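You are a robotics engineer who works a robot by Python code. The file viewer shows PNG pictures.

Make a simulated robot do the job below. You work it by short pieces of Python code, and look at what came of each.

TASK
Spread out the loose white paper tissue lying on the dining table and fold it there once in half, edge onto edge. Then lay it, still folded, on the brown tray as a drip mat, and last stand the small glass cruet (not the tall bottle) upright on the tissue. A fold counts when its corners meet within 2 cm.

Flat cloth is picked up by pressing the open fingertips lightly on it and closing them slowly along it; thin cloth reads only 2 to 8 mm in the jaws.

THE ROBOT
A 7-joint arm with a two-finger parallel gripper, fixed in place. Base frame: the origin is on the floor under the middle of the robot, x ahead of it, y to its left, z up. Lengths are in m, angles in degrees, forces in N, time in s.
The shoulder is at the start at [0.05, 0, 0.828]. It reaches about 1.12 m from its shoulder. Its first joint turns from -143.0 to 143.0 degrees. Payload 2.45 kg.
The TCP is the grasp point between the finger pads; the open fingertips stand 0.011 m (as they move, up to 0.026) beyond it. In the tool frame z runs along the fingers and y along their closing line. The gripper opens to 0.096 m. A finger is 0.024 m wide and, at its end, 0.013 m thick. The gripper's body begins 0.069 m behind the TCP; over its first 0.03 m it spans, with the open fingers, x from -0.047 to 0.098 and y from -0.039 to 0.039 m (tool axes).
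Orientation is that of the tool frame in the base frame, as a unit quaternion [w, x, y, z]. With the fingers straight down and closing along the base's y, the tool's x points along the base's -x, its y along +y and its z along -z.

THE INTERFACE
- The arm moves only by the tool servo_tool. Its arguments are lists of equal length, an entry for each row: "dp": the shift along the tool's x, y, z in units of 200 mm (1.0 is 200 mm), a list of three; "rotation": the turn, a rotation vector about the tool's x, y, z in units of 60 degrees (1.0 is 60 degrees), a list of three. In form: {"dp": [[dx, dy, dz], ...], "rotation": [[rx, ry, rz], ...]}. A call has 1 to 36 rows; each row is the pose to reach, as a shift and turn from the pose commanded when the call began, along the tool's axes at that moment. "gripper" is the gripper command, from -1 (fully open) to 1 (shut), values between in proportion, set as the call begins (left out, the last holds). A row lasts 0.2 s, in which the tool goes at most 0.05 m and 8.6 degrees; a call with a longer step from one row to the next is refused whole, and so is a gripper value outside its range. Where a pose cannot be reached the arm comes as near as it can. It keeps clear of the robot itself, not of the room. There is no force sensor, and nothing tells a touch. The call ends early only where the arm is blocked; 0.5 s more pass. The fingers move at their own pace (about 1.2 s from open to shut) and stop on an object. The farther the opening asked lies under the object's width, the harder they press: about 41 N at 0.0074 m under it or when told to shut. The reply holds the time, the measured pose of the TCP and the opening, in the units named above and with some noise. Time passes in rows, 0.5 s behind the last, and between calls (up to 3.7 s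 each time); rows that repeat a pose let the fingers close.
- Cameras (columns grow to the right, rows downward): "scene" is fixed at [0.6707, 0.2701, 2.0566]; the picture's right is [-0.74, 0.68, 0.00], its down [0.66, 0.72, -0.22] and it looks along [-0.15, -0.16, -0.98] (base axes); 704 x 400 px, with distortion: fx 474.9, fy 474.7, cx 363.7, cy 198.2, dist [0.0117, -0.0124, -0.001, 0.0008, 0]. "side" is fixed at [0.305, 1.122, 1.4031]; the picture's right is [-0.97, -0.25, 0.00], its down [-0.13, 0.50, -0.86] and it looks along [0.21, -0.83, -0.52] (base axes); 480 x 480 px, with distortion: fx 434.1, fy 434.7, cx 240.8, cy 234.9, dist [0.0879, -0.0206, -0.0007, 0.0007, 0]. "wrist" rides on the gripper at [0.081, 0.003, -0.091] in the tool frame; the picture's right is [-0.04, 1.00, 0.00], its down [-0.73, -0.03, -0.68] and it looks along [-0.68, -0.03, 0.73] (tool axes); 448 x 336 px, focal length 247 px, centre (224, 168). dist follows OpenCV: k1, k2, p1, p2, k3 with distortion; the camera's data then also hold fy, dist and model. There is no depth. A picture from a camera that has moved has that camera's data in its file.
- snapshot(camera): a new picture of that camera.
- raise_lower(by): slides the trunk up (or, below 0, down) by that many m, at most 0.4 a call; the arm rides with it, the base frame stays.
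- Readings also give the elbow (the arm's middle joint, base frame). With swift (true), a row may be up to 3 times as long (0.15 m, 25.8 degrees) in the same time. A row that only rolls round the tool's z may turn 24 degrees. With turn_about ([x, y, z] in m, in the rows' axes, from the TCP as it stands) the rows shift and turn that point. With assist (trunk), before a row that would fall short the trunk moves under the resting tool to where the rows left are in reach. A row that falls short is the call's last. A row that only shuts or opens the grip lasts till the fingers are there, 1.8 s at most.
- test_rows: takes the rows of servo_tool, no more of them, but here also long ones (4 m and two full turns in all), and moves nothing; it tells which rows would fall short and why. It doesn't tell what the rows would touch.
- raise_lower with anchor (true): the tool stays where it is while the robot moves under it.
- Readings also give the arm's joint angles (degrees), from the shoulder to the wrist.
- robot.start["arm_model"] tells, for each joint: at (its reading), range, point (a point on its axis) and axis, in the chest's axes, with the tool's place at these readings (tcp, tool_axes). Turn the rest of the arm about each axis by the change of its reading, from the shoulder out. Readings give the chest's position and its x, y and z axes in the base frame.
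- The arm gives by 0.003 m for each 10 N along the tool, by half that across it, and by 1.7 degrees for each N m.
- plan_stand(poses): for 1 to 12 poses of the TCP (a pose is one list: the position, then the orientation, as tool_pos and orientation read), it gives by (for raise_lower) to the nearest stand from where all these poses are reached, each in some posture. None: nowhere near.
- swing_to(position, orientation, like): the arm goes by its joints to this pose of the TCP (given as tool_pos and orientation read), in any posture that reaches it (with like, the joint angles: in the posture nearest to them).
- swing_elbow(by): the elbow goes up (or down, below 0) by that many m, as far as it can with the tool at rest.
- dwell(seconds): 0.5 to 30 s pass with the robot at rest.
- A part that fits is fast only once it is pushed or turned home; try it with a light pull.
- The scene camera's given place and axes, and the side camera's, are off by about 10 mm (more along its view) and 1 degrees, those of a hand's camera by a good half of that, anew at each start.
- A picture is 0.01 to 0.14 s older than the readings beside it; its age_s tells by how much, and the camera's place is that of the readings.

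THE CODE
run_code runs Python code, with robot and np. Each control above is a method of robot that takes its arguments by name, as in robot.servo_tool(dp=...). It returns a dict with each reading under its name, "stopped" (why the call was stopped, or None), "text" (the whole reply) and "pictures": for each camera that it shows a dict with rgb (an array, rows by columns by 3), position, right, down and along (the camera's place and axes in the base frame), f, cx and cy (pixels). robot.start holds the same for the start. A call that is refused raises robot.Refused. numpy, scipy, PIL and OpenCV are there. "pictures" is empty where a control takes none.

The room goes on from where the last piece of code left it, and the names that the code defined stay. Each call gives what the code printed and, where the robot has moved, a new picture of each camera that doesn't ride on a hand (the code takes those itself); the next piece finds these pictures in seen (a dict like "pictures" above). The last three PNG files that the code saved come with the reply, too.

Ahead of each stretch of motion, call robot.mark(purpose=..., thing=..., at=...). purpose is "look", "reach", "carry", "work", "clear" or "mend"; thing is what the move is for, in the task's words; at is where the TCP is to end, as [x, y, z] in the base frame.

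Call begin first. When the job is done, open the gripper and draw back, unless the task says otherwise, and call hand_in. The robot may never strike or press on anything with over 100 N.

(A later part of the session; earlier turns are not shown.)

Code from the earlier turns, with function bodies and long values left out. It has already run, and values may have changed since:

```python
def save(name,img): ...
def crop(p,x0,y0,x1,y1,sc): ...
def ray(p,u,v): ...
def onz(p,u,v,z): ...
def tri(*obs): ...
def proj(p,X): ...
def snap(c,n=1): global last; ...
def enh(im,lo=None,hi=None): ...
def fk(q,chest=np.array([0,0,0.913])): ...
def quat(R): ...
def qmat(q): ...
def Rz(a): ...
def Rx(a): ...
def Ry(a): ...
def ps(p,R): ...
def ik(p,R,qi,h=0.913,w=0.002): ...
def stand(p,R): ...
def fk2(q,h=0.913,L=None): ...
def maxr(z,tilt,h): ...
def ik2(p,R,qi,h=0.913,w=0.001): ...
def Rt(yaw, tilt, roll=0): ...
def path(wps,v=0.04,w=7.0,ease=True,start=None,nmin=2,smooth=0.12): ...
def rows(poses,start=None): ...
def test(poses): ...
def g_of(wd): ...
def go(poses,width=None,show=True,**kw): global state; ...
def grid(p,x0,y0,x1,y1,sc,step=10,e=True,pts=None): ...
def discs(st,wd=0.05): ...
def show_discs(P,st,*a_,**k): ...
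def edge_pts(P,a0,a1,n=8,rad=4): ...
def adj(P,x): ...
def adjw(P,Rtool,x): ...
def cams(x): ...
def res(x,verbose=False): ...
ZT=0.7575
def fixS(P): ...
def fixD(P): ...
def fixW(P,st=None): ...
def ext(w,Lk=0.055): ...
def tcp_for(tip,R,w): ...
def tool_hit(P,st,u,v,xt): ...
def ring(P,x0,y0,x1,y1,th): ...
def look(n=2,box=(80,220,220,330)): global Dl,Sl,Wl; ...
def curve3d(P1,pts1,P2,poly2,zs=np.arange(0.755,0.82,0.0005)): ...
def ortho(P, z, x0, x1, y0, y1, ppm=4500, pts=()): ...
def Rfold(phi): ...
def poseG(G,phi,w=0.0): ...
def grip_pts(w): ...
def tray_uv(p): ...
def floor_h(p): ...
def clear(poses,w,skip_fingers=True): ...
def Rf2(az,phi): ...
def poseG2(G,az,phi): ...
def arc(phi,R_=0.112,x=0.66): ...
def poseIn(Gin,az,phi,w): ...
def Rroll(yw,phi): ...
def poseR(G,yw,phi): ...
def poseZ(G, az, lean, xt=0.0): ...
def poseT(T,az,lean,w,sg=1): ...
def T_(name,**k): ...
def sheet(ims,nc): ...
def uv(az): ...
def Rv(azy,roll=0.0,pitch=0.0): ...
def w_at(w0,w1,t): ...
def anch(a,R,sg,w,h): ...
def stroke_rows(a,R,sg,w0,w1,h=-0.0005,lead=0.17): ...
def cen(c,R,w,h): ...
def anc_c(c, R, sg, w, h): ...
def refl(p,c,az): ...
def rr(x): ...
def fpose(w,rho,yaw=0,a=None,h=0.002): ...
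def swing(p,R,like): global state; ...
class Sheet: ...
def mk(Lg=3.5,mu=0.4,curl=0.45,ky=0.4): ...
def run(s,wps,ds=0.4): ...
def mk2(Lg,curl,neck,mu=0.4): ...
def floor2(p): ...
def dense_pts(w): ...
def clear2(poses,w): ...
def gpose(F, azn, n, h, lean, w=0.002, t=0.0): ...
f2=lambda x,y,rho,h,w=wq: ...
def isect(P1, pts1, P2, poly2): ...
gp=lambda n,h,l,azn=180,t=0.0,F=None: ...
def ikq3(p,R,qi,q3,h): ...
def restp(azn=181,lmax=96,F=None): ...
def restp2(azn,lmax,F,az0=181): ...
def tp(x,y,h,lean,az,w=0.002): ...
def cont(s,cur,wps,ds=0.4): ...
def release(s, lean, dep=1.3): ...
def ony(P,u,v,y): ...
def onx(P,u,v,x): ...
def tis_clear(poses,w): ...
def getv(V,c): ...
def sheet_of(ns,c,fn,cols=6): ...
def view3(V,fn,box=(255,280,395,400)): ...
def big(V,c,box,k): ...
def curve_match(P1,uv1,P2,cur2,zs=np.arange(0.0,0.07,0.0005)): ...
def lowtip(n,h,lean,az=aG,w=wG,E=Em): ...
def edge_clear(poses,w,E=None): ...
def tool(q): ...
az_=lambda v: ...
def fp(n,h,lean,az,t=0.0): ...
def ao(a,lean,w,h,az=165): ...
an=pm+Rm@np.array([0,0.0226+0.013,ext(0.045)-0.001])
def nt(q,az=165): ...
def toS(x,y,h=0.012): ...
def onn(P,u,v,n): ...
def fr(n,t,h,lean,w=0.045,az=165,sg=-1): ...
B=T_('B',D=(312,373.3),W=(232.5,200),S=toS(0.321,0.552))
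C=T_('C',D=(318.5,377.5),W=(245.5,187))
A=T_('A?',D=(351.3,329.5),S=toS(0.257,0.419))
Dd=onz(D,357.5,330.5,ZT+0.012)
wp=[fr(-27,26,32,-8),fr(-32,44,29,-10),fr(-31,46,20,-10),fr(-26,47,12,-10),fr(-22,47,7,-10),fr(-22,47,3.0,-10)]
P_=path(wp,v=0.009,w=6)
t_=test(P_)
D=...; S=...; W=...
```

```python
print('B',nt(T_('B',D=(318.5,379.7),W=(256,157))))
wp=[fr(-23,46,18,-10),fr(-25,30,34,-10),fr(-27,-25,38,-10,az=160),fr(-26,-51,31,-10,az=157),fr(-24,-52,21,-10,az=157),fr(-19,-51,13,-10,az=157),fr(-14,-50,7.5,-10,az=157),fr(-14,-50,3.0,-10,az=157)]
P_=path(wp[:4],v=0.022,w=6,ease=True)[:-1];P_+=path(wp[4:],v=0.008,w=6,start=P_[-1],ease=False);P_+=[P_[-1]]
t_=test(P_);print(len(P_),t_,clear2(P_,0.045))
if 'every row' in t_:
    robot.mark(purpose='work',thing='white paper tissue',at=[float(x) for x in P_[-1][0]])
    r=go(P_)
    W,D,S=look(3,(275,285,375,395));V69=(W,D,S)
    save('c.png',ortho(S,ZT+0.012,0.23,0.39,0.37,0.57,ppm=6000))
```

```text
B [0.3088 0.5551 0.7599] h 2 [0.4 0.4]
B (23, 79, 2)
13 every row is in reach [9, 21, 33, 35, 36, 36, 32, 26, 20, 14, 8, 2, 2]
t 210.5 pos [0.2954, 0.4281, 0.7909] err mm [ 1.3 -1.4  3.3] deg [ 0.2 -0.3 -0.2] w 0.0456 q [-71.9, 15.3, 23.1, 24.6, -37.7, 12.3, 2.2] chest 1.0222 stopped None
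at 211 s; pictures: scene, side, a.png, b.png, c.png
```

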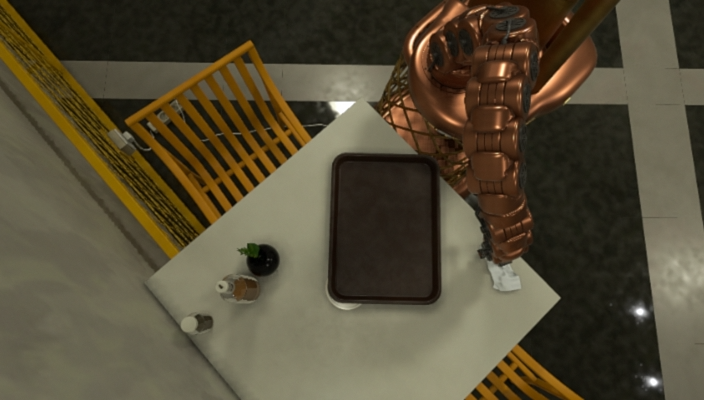

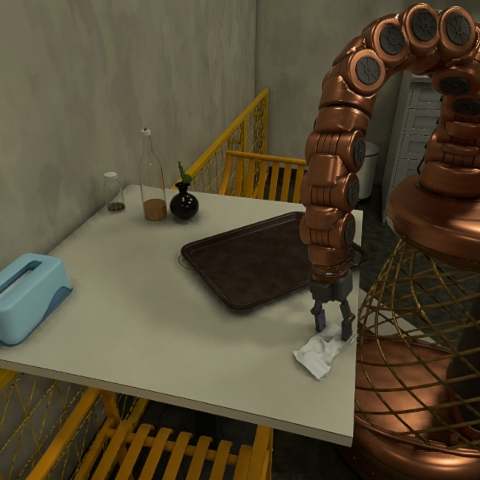

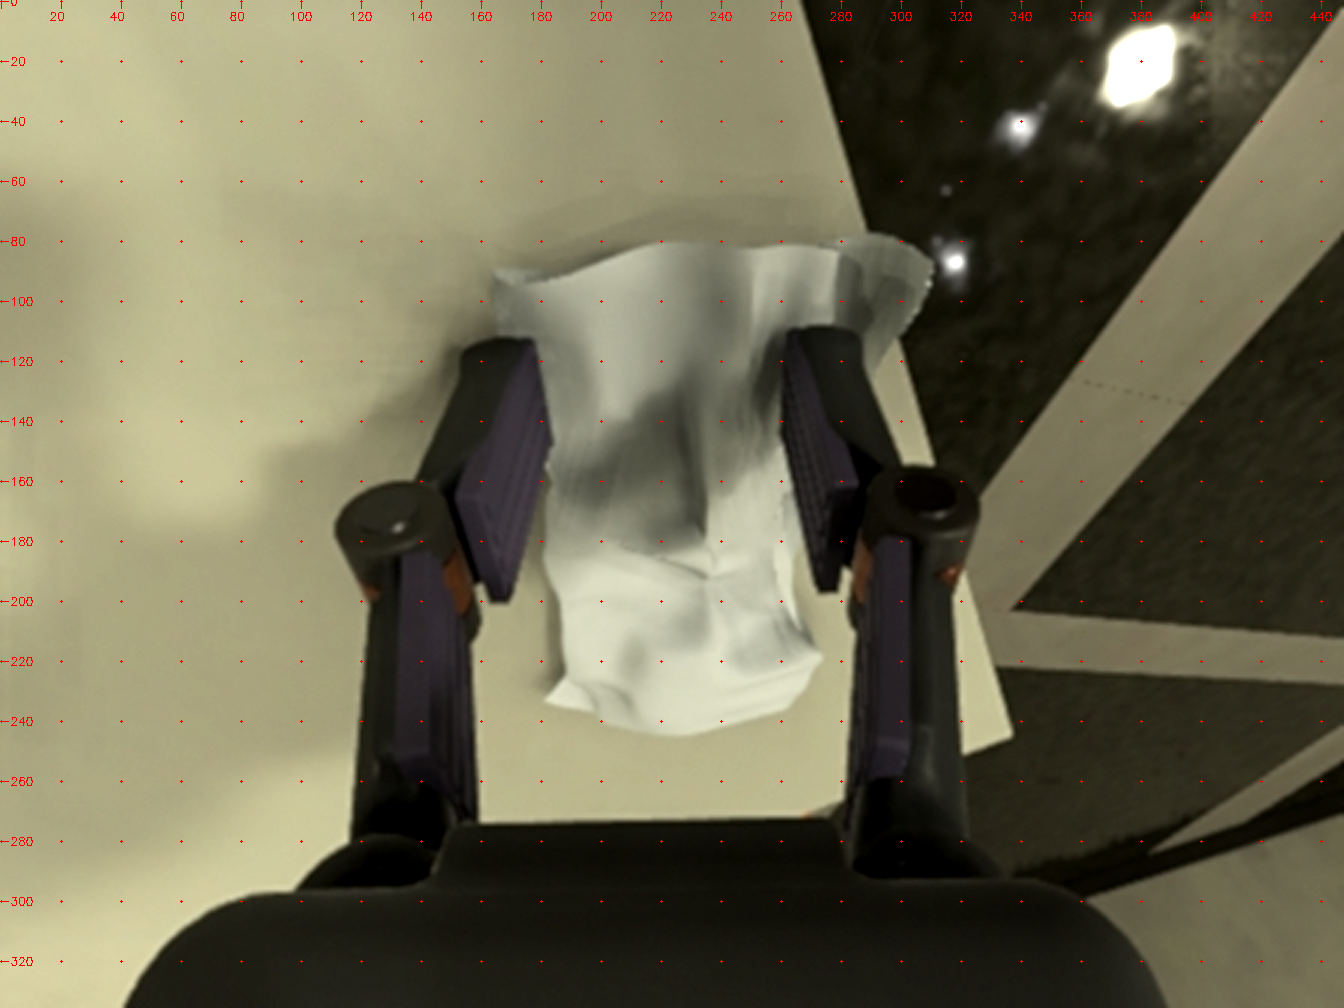

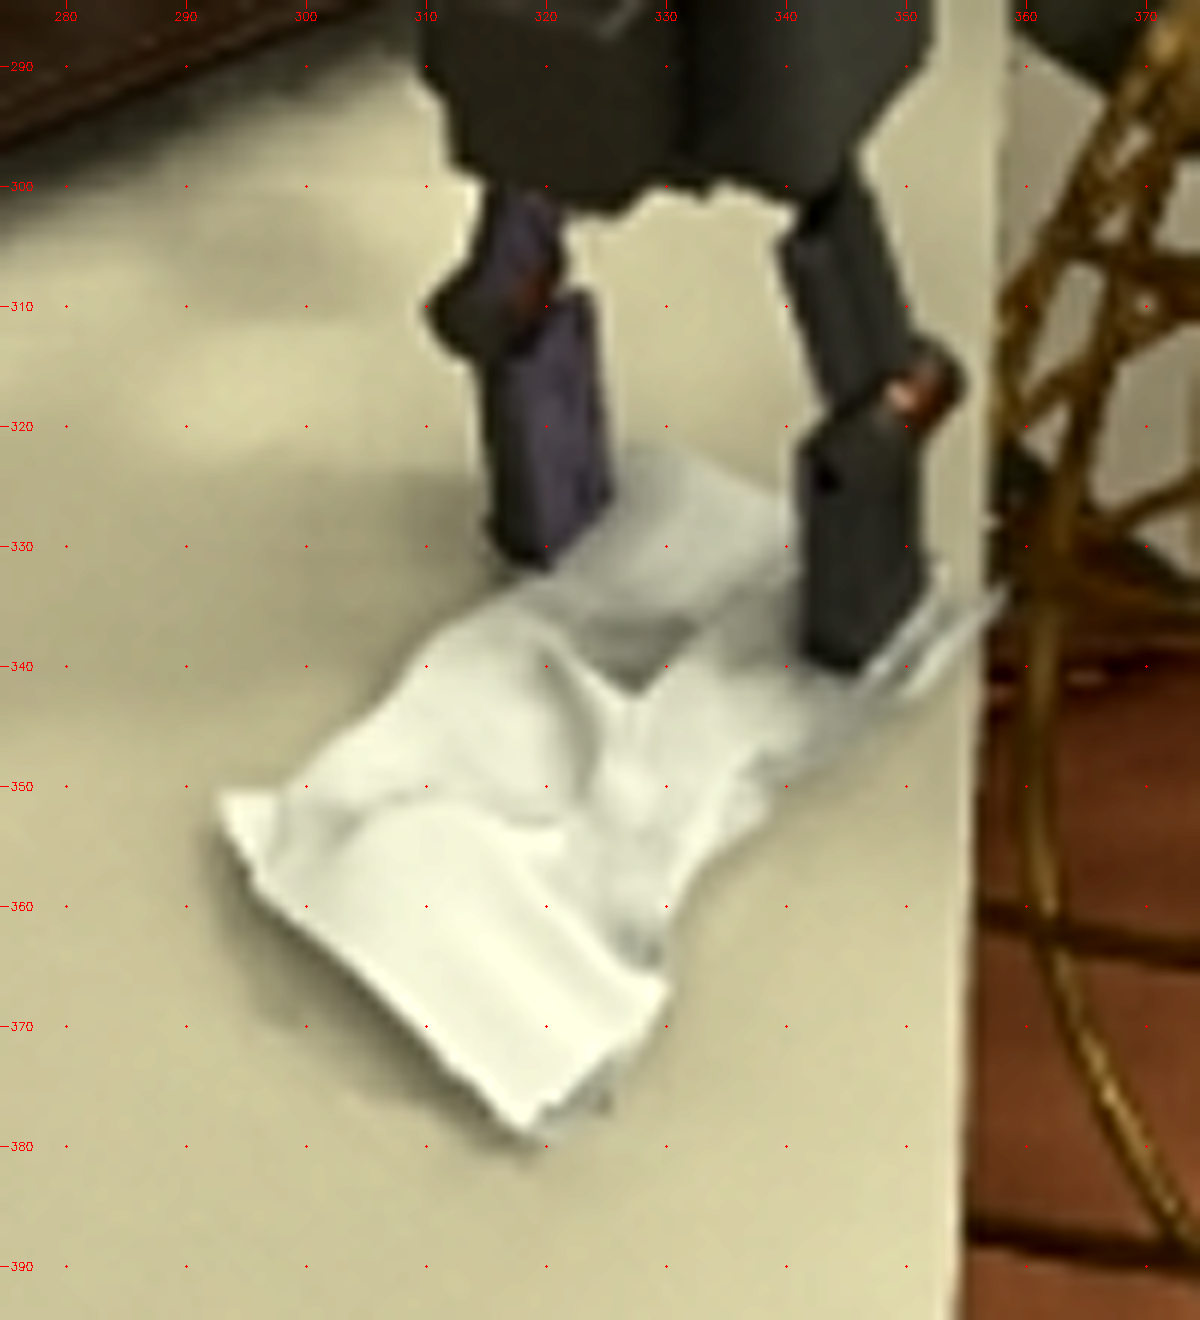

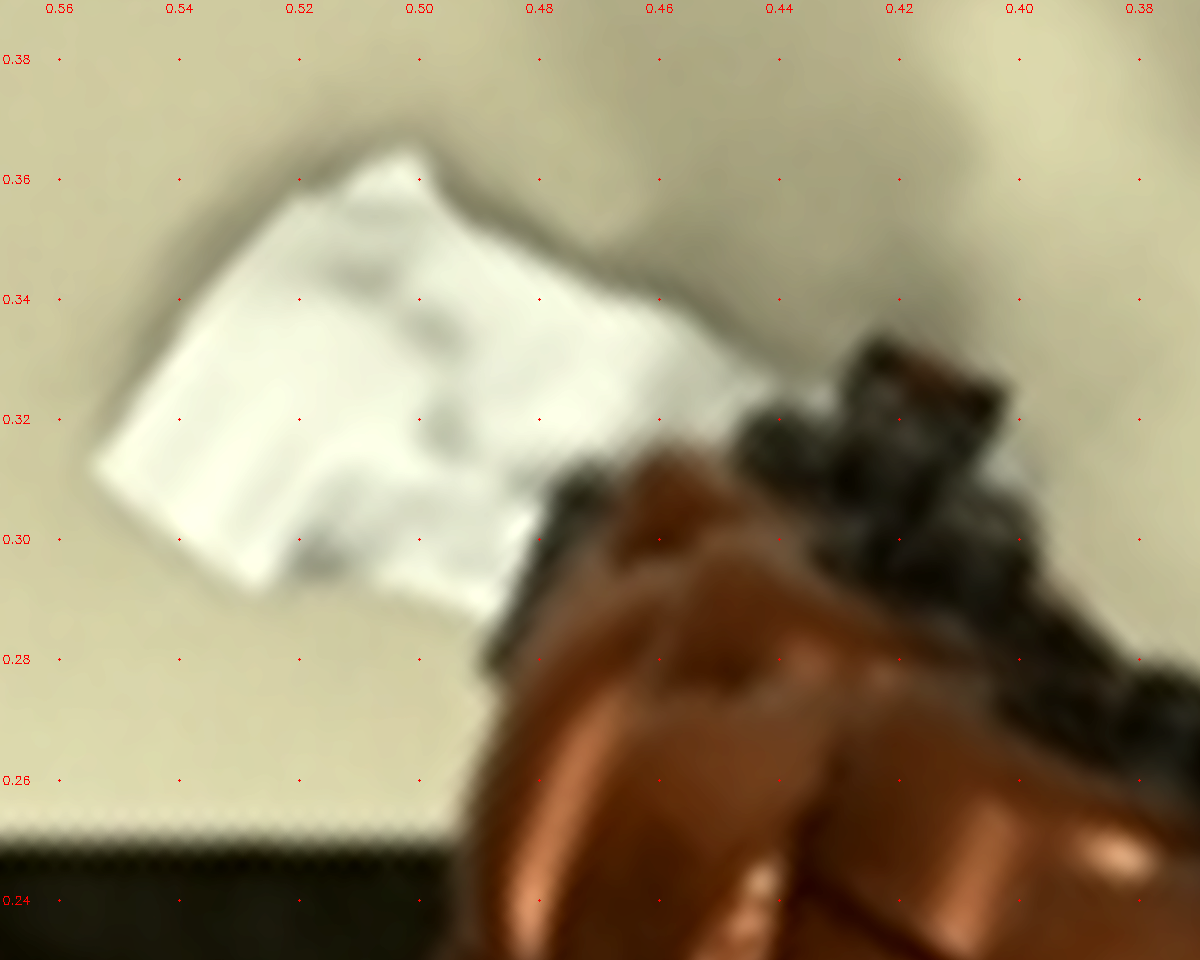

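```python
cM=an[:2]+uv(165)[:2]*(-0.004)+uv(75)[:2]*(-0.028)
wp=[fr(-14,-50,20,-9,az=157)]
P_=path(wp,v=0.01,w=6,ease=False);P_=[fr(-14,-50,7,-10,az=157)]+P_[0:]
P1=P_;t_=test(P1);print(len(P1),t_)
P2=path([cen(cM,Rv(156),0.082,0.052)],v=0.02,w=6,start=P1[-1])
robot.mark(purpose='clear',thing='white paper tissue',at=[float(x) for x in P2[-1][0]])
P_=path([fr(-14,-49,24,-8,az=157),cen(cM,Rv(156),0.082,0.052)],v=0.014,w=6);print(len(P_),test(P_),clear2(P_,0.045))
r=go(P_)
robot.dwell(seconds=1.5)
W,D,S=look(3,(275,285,375,395));V70=(W,D,S)
save('c.png',ortho(W,ZT+0.008,0.23,0.39,0.37,0.57,ppm=6000))
```

```text
3 every row is in reach
6 every row is in reach [6, 15, 26, 37, 43, 46]
t 212.5 pos [0.3092, 0.442, 0.8275] err mm [ 1.5 -3.1  1.4] deg [-0.1 -0.2 -0.1] w 0.0451 q [-71.8, 14.5, 15.4, 24.5, -36.0, 13.3, 12.6] chest 1.0221 stopped None
at 214 s; pictures: scene, side, a.png, b.png, c.png
```

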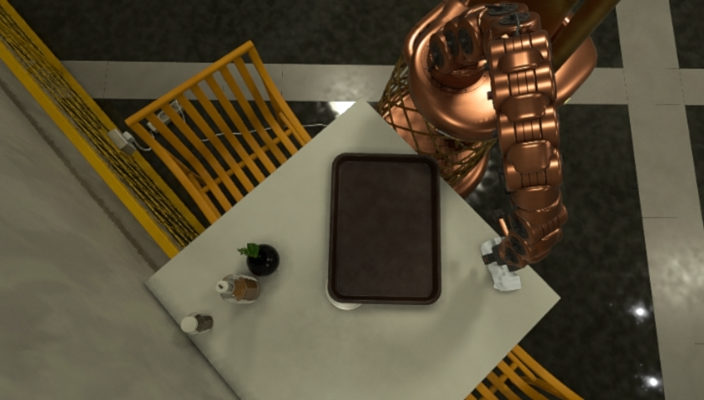

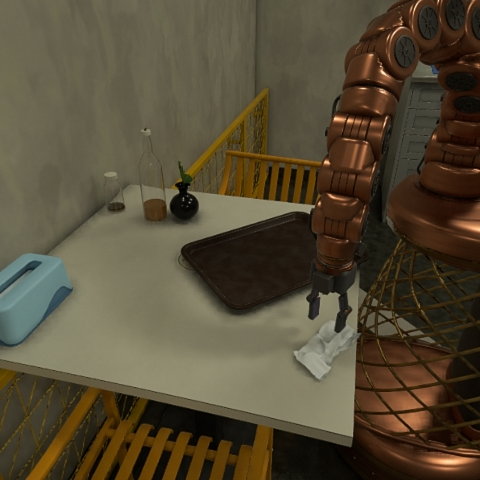

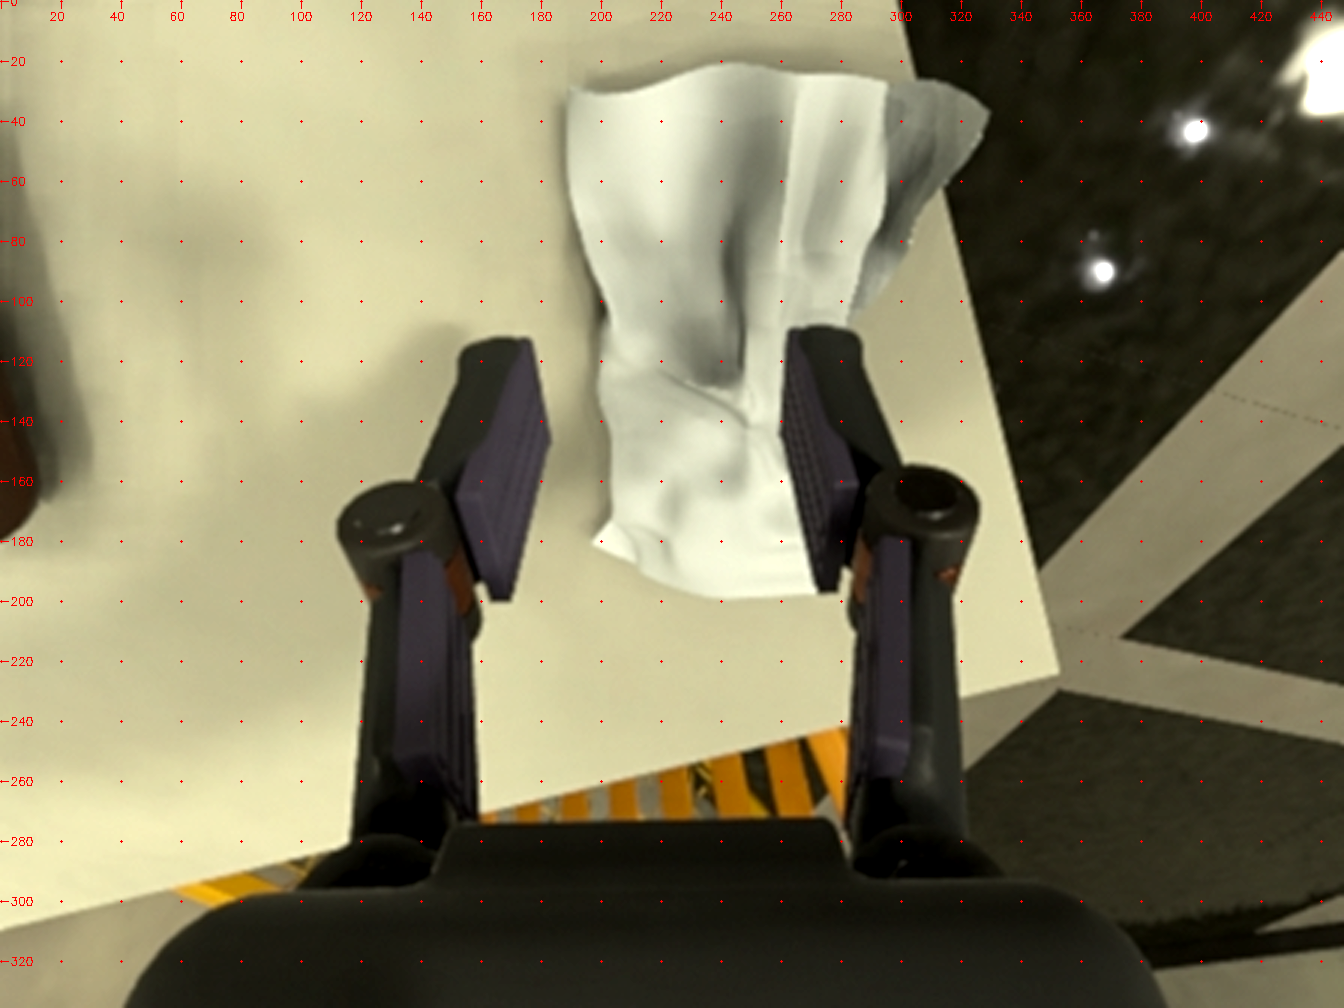

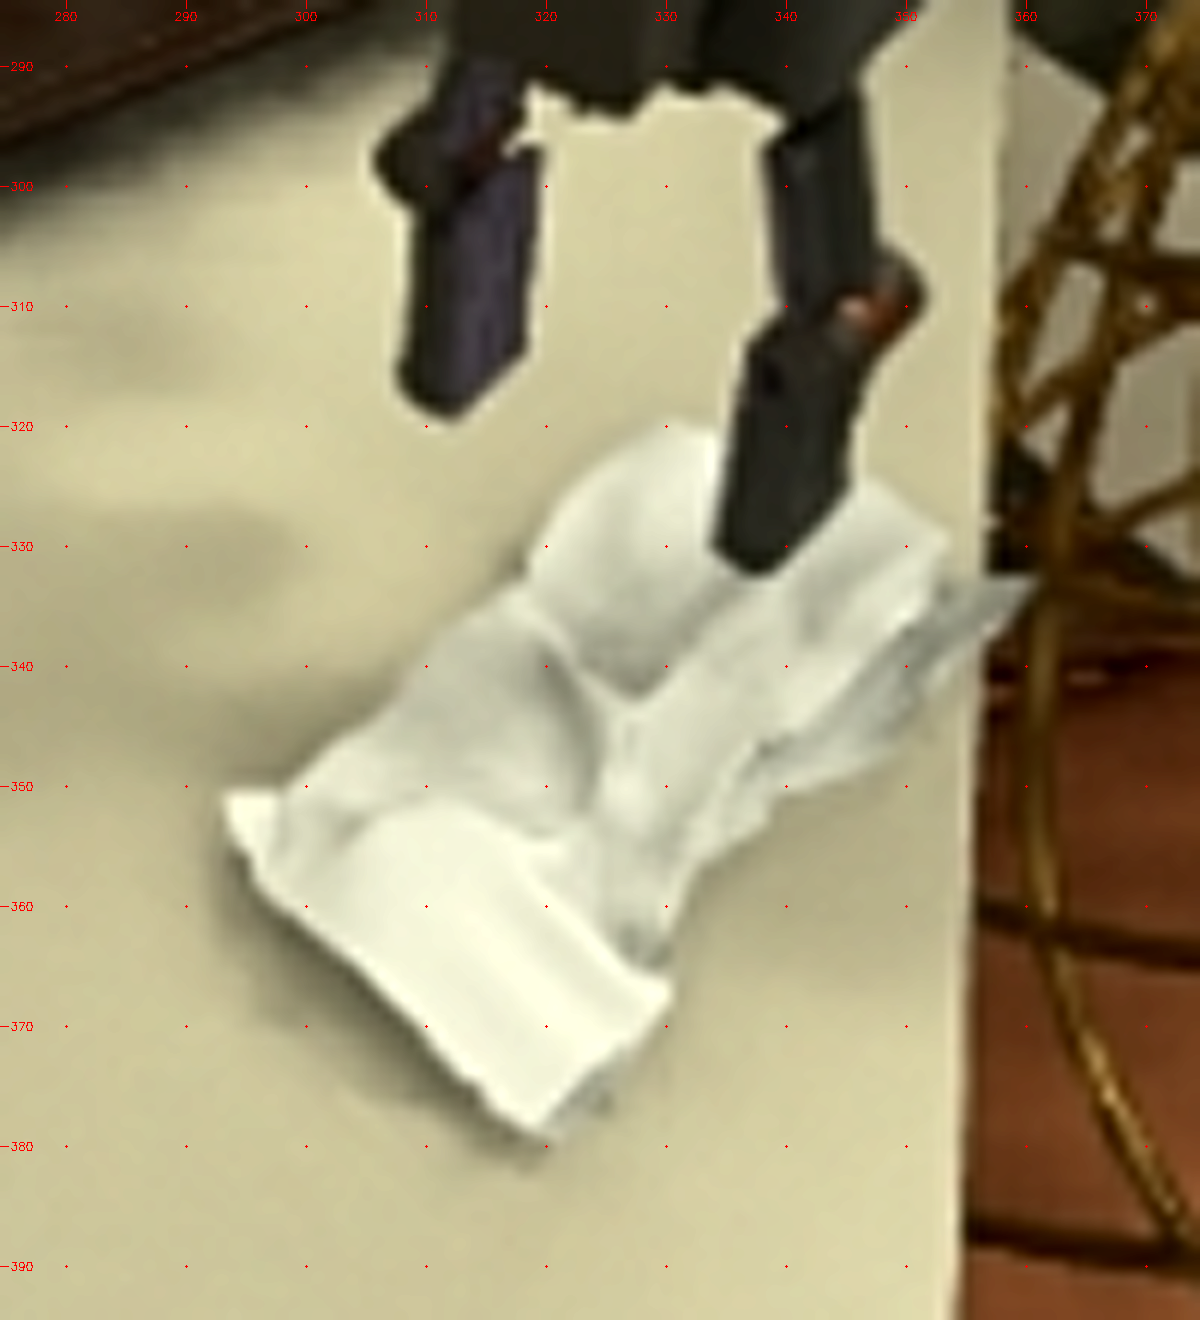

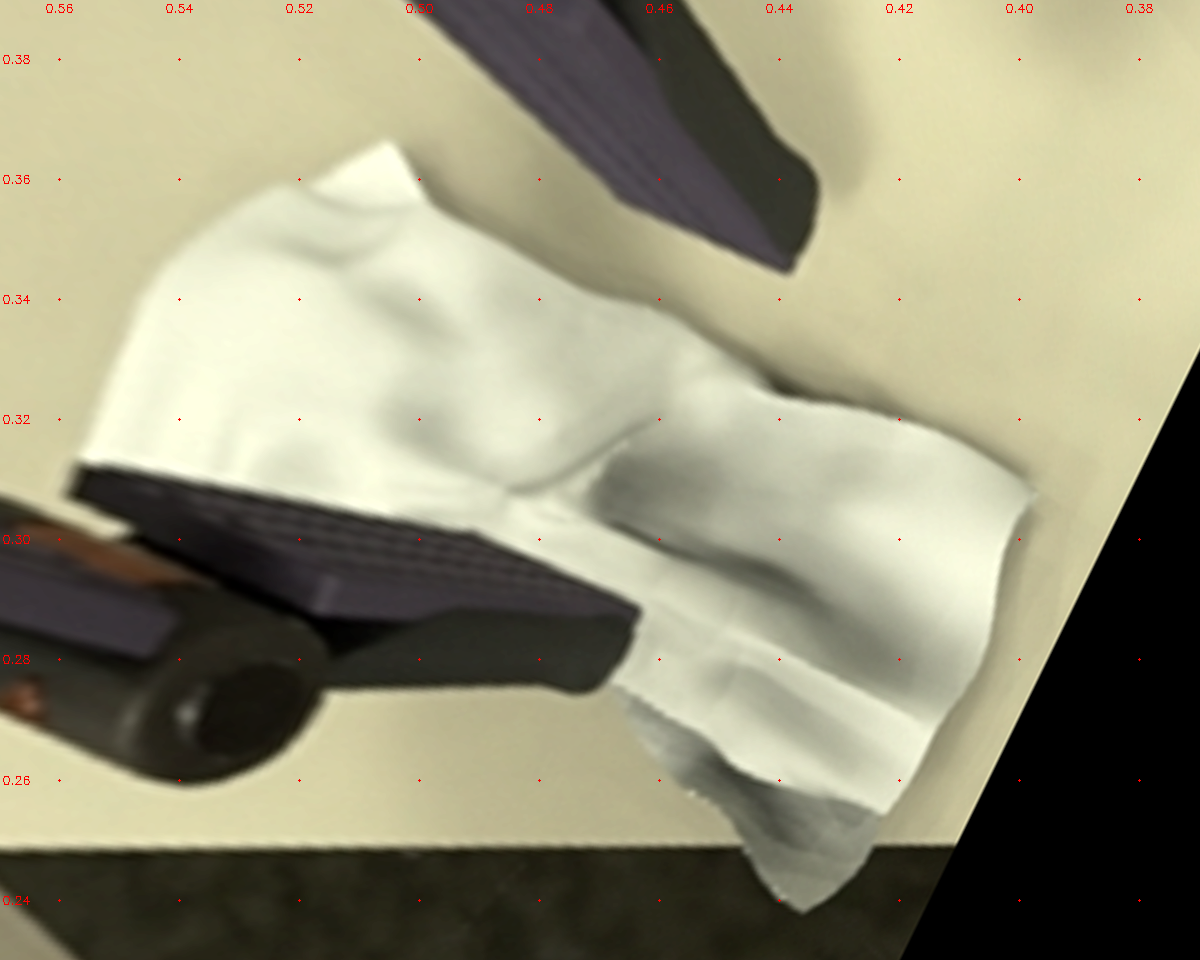

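```python
A=T_('A',W=(296,27),D=(353.3,329.5));Dd=T_('D',W=(329.5,37),D=(361.5,332.7));print(nt(A),nt(Dd),np.linalg.norm(A-Dd))
B=T_('B',D=(319,378.7),S=toS(0.311,0.554));print(nt(B),nt(onz(D,320.5,379.7,ZT+0.003)))
print(nt(T_('Aridge',W=(245,21),D=(331,319.3))),nt(T_('Apleat',W=(265,24),D=(346.5,325))))
save('a.png',grid(W,250,0,350,120,10,step=10));save('b.png',grid(D,335,315,370,355,28,step=5))
save('c.png',grid(S,470,225,530,300,15,step=10))
```

```text
A [0.2541 0.4204 0.7728] h 15 [0.7 0.7]
D [0.2392 0.4312 0.7777] h 20 [1.5 1.5]
(41, -66, 15) (59, -59, 20) 0.019039534179846572
B [0.3084 0.5553 0.7626] h 5 [0.7 0.7]
(24, 79, 5) (27, 77, 3)
Aridge [0.2887 0.405  0.7754] h 18 [10.7 10.7]
Apleat [0.2683 0.4115 0.7737] h 16 [0.9 0.9]
(4, -72, 18) (25, -71, 16)
at 214 s; pictures: a.png, b.png, c.png
```

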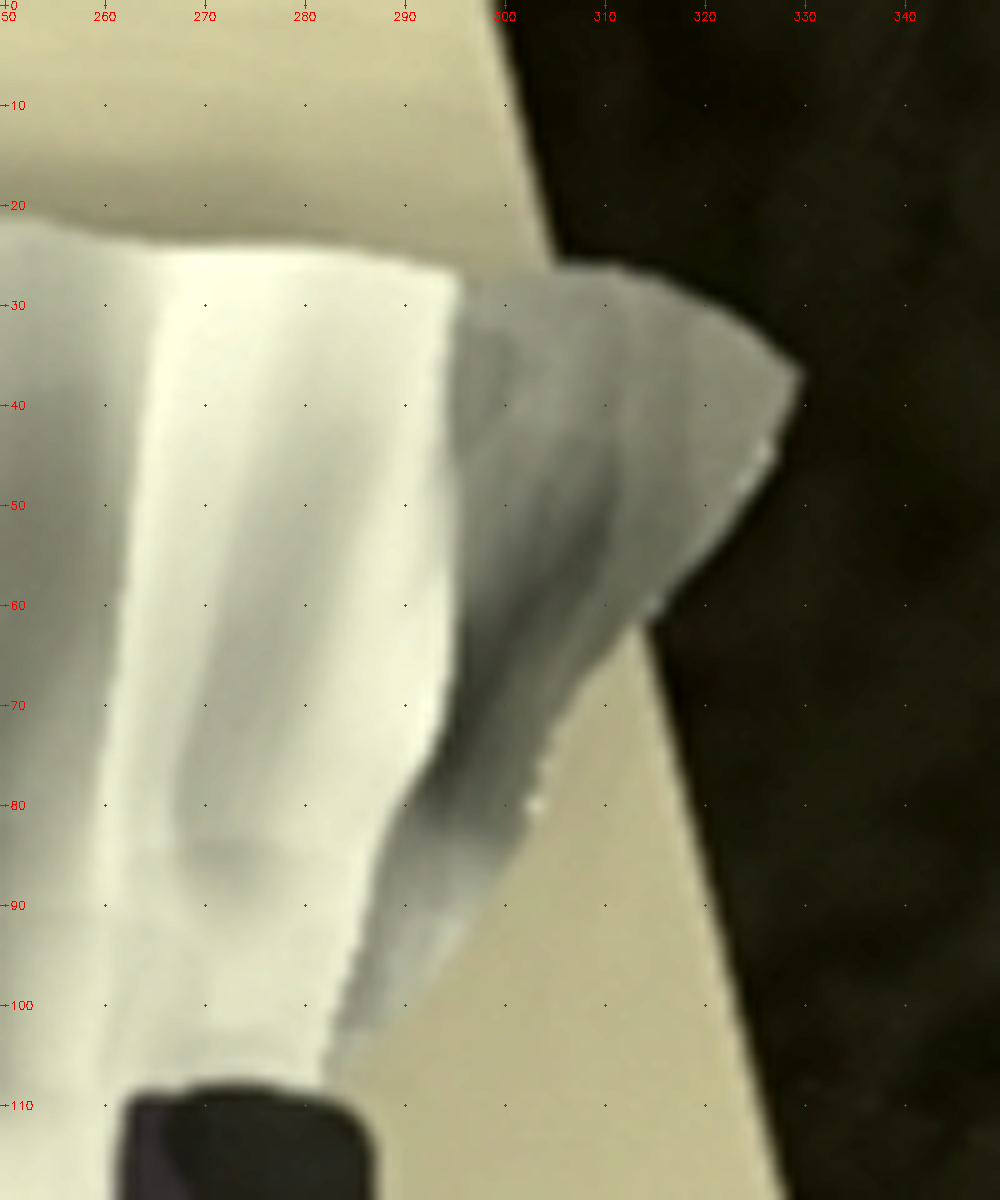

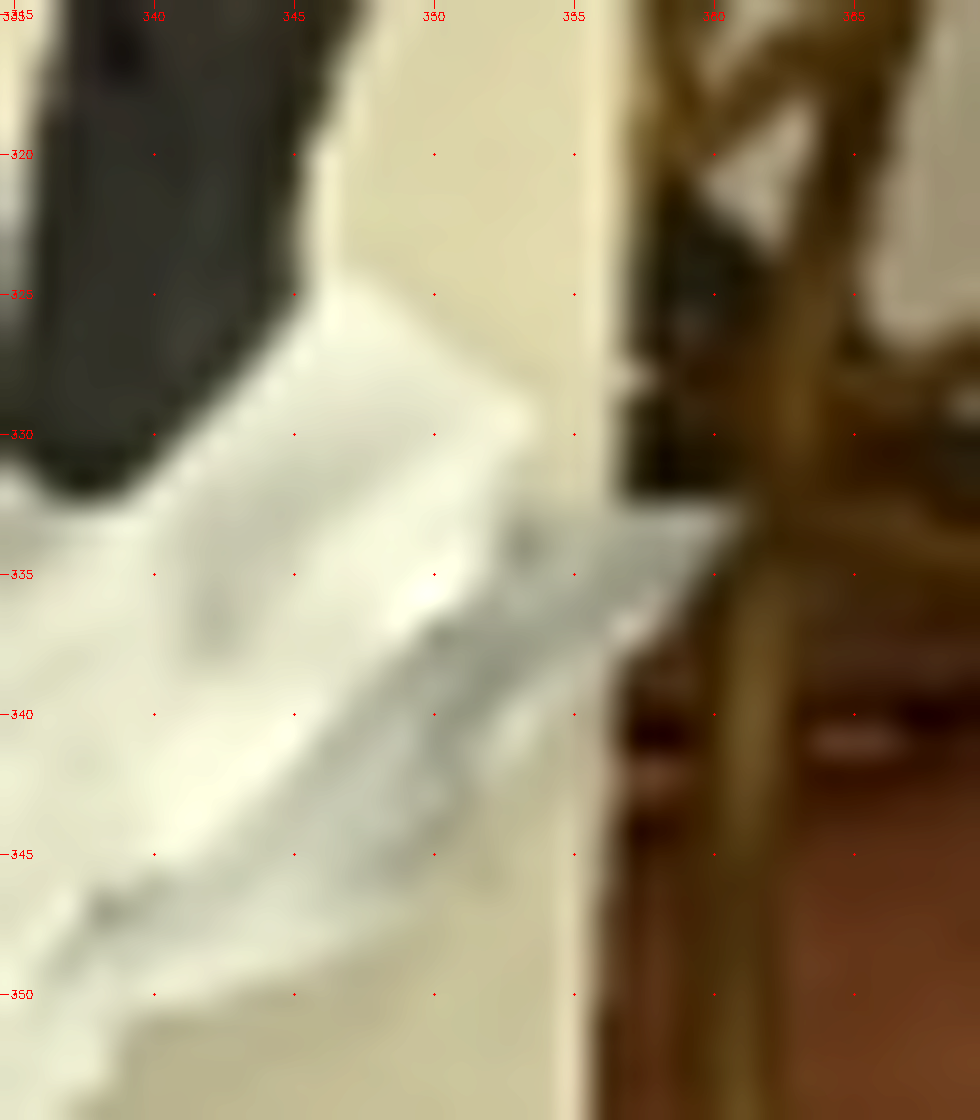

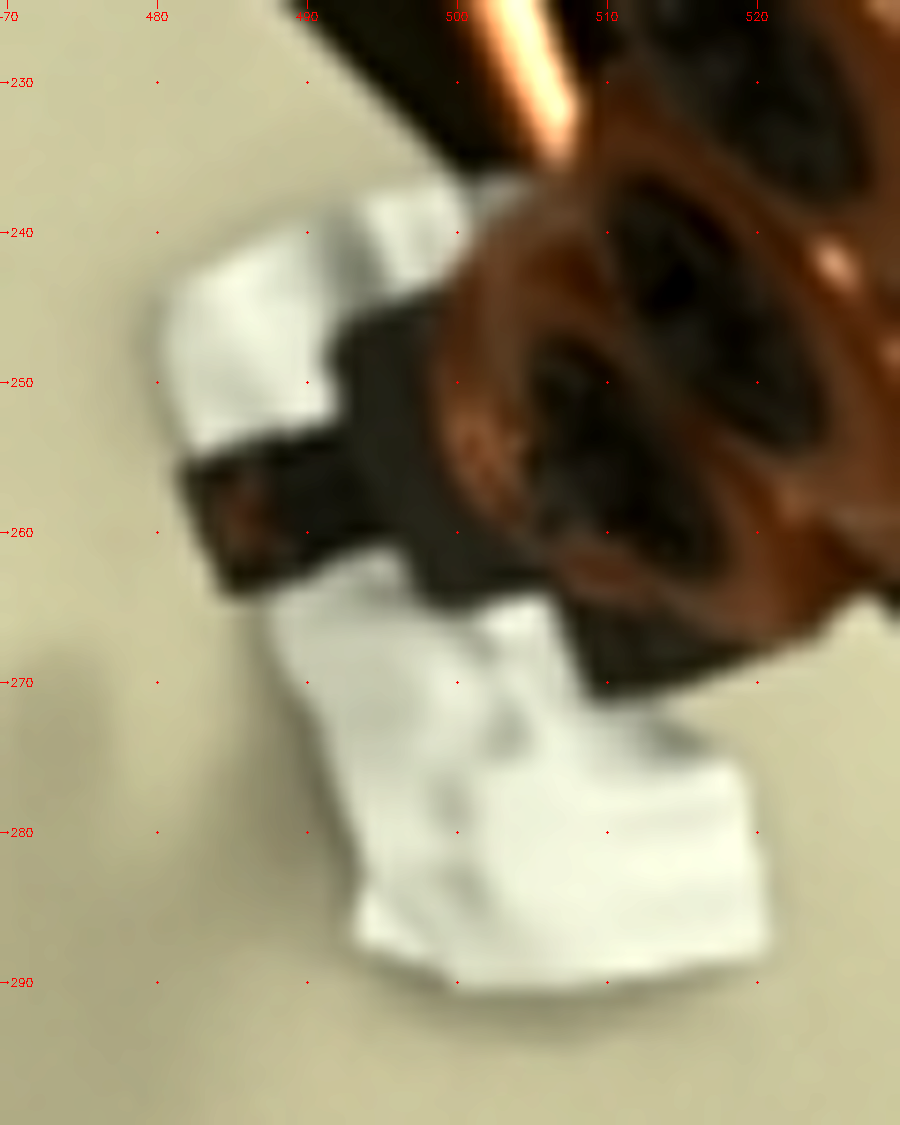

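```python
def ntp(n,t): return an[:2]+uv(165)[:2]*n/1000+uv(75)[:2]*t/1000
eA=np.array([0.0013,-0.0018])   # usual pose error here
cA=ntp(-7,-53)-eA;RA=Rv(153)
P_=path([cen(cA-uv(150)[:2]*0.002,RA,0.004,0.026),cen(cA,RA,0.004,0.008),cen(cA,RA,0.004,0.0015)],v=0.012,w=6)
print(len(P_),test(P_),clear2(P_,0.004))
robot.mark(purpose='mend',thing='white paper tissue',at=[float(x) for x in P_[-1][0]])
r=go(P_,width=0.004)
W,D,S=look(3,(275,285,375,395));V71=(W,D,S)
save('c.png',ortho(W,ZT+0.008,0.22,0.38,0.37,0.57,ppm=6000))
```

```text
7 every row is in reach [44, 40, 34, 26, 15, 7, 3]
t 215.7 pos [0.3035, 0.4206, 0.7869] err mm [ 0.7 -1.4  2.5] deg [-0.2 -0.1 -0.2] w 0.0049 q [-68.5, 15.6, 14.1, 26.1, -39.0, 10.3, 19.1] chest 1.0222 stopped None
at 216 s; pictures: scene, side, a.png, b.png, c.png
```

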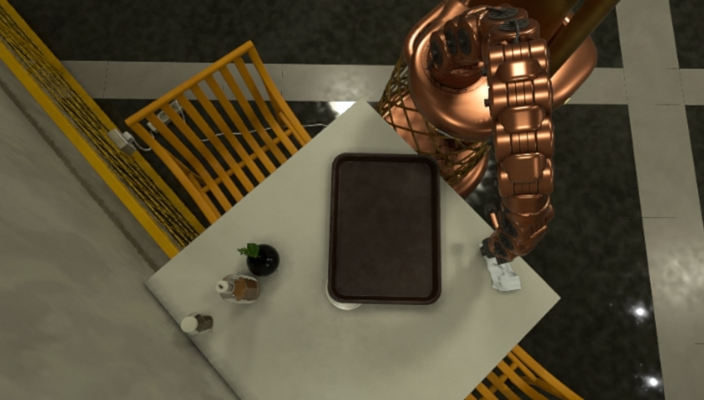

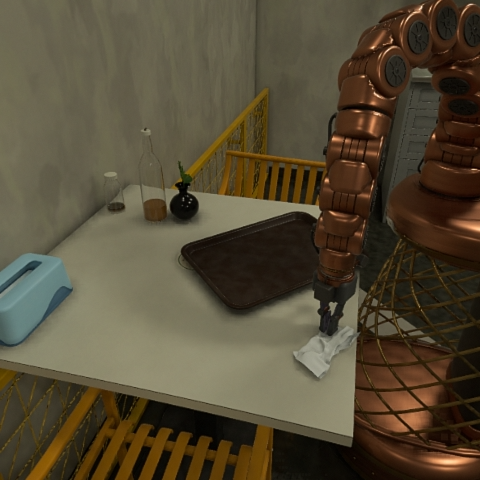

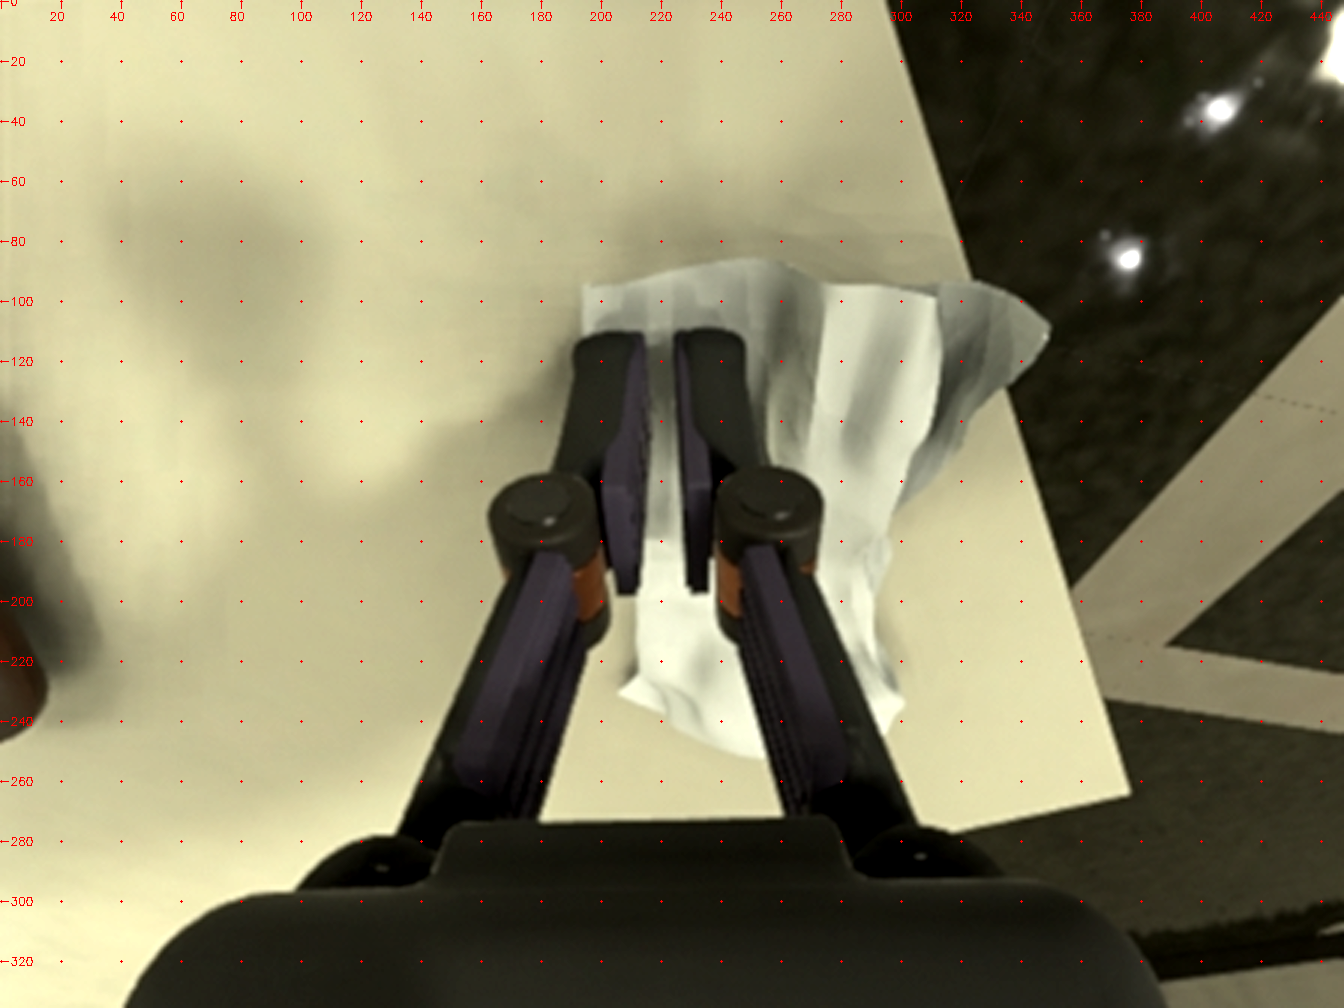

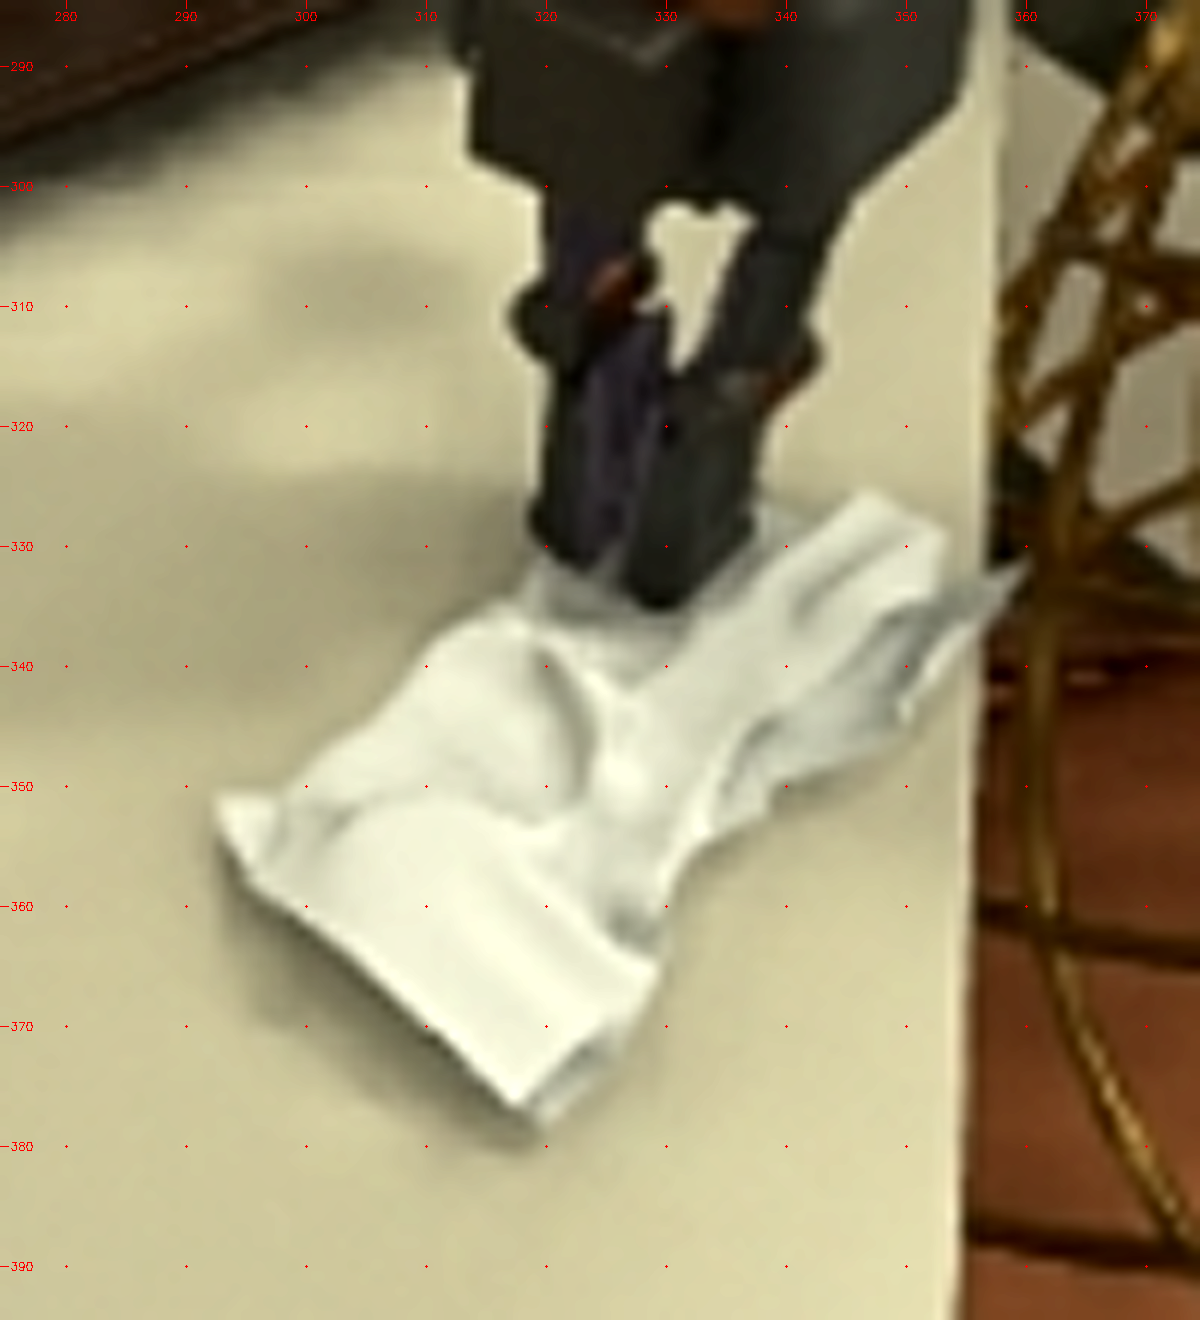

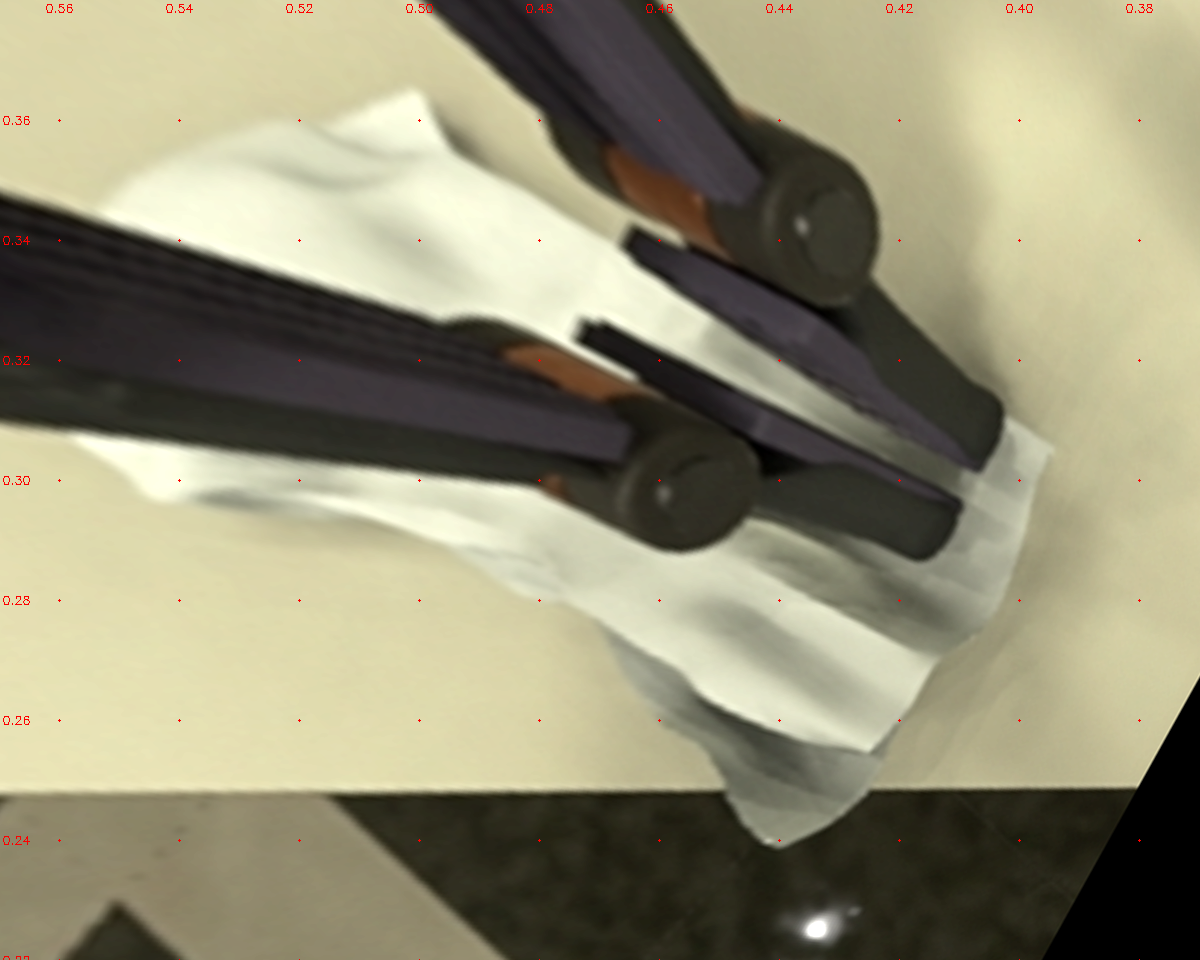

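```python
A=T_('A',W=(312,99),D=(353.3,329.3));Dd=T_('D',W=(350,111),D=(361,331));print(nt(A),nt(Dd),np.linalg.norm(A-Dd))
P_=[cen(cA+uv(148)[:2]*d,RA,0.004,0.001) for d in (0.002,0.005,0.008,0.011,0.0125)]
robot.mark(purpose='mend',thing='white paper tissue',at=[float(x) for x in P_[-1][0]])
r=go(P_)
W,D,S=look(3,(275,285,375,395));V72=(W,D,S)
save('c.png',ortho(W,ZT+0.008,0.22,0.38,0.37,0.57,ppm=6000))
```

```text
A [0.2543 0.4204 0.7734] h 16 [0.8 0.8]
D [0.2407 0.4301 0.7809] h 23 [1.6 1.6]
(41, -66, 16) (57, -60, 23) 0.01824237037704322
t 217.7 pos [0.2932, 0.4255, 0.7865] err mm [ 1.  -3.1  2.6] deg [-0.  -0.2 -0.2] w 0.0049 q [-69.8, 15.6, 13.7, 26.1, -38.1, 10.3, 20.2] chest 1.022 stopped None
at 218 s; pictures: scene, side, a.png, b.png, c.png
```

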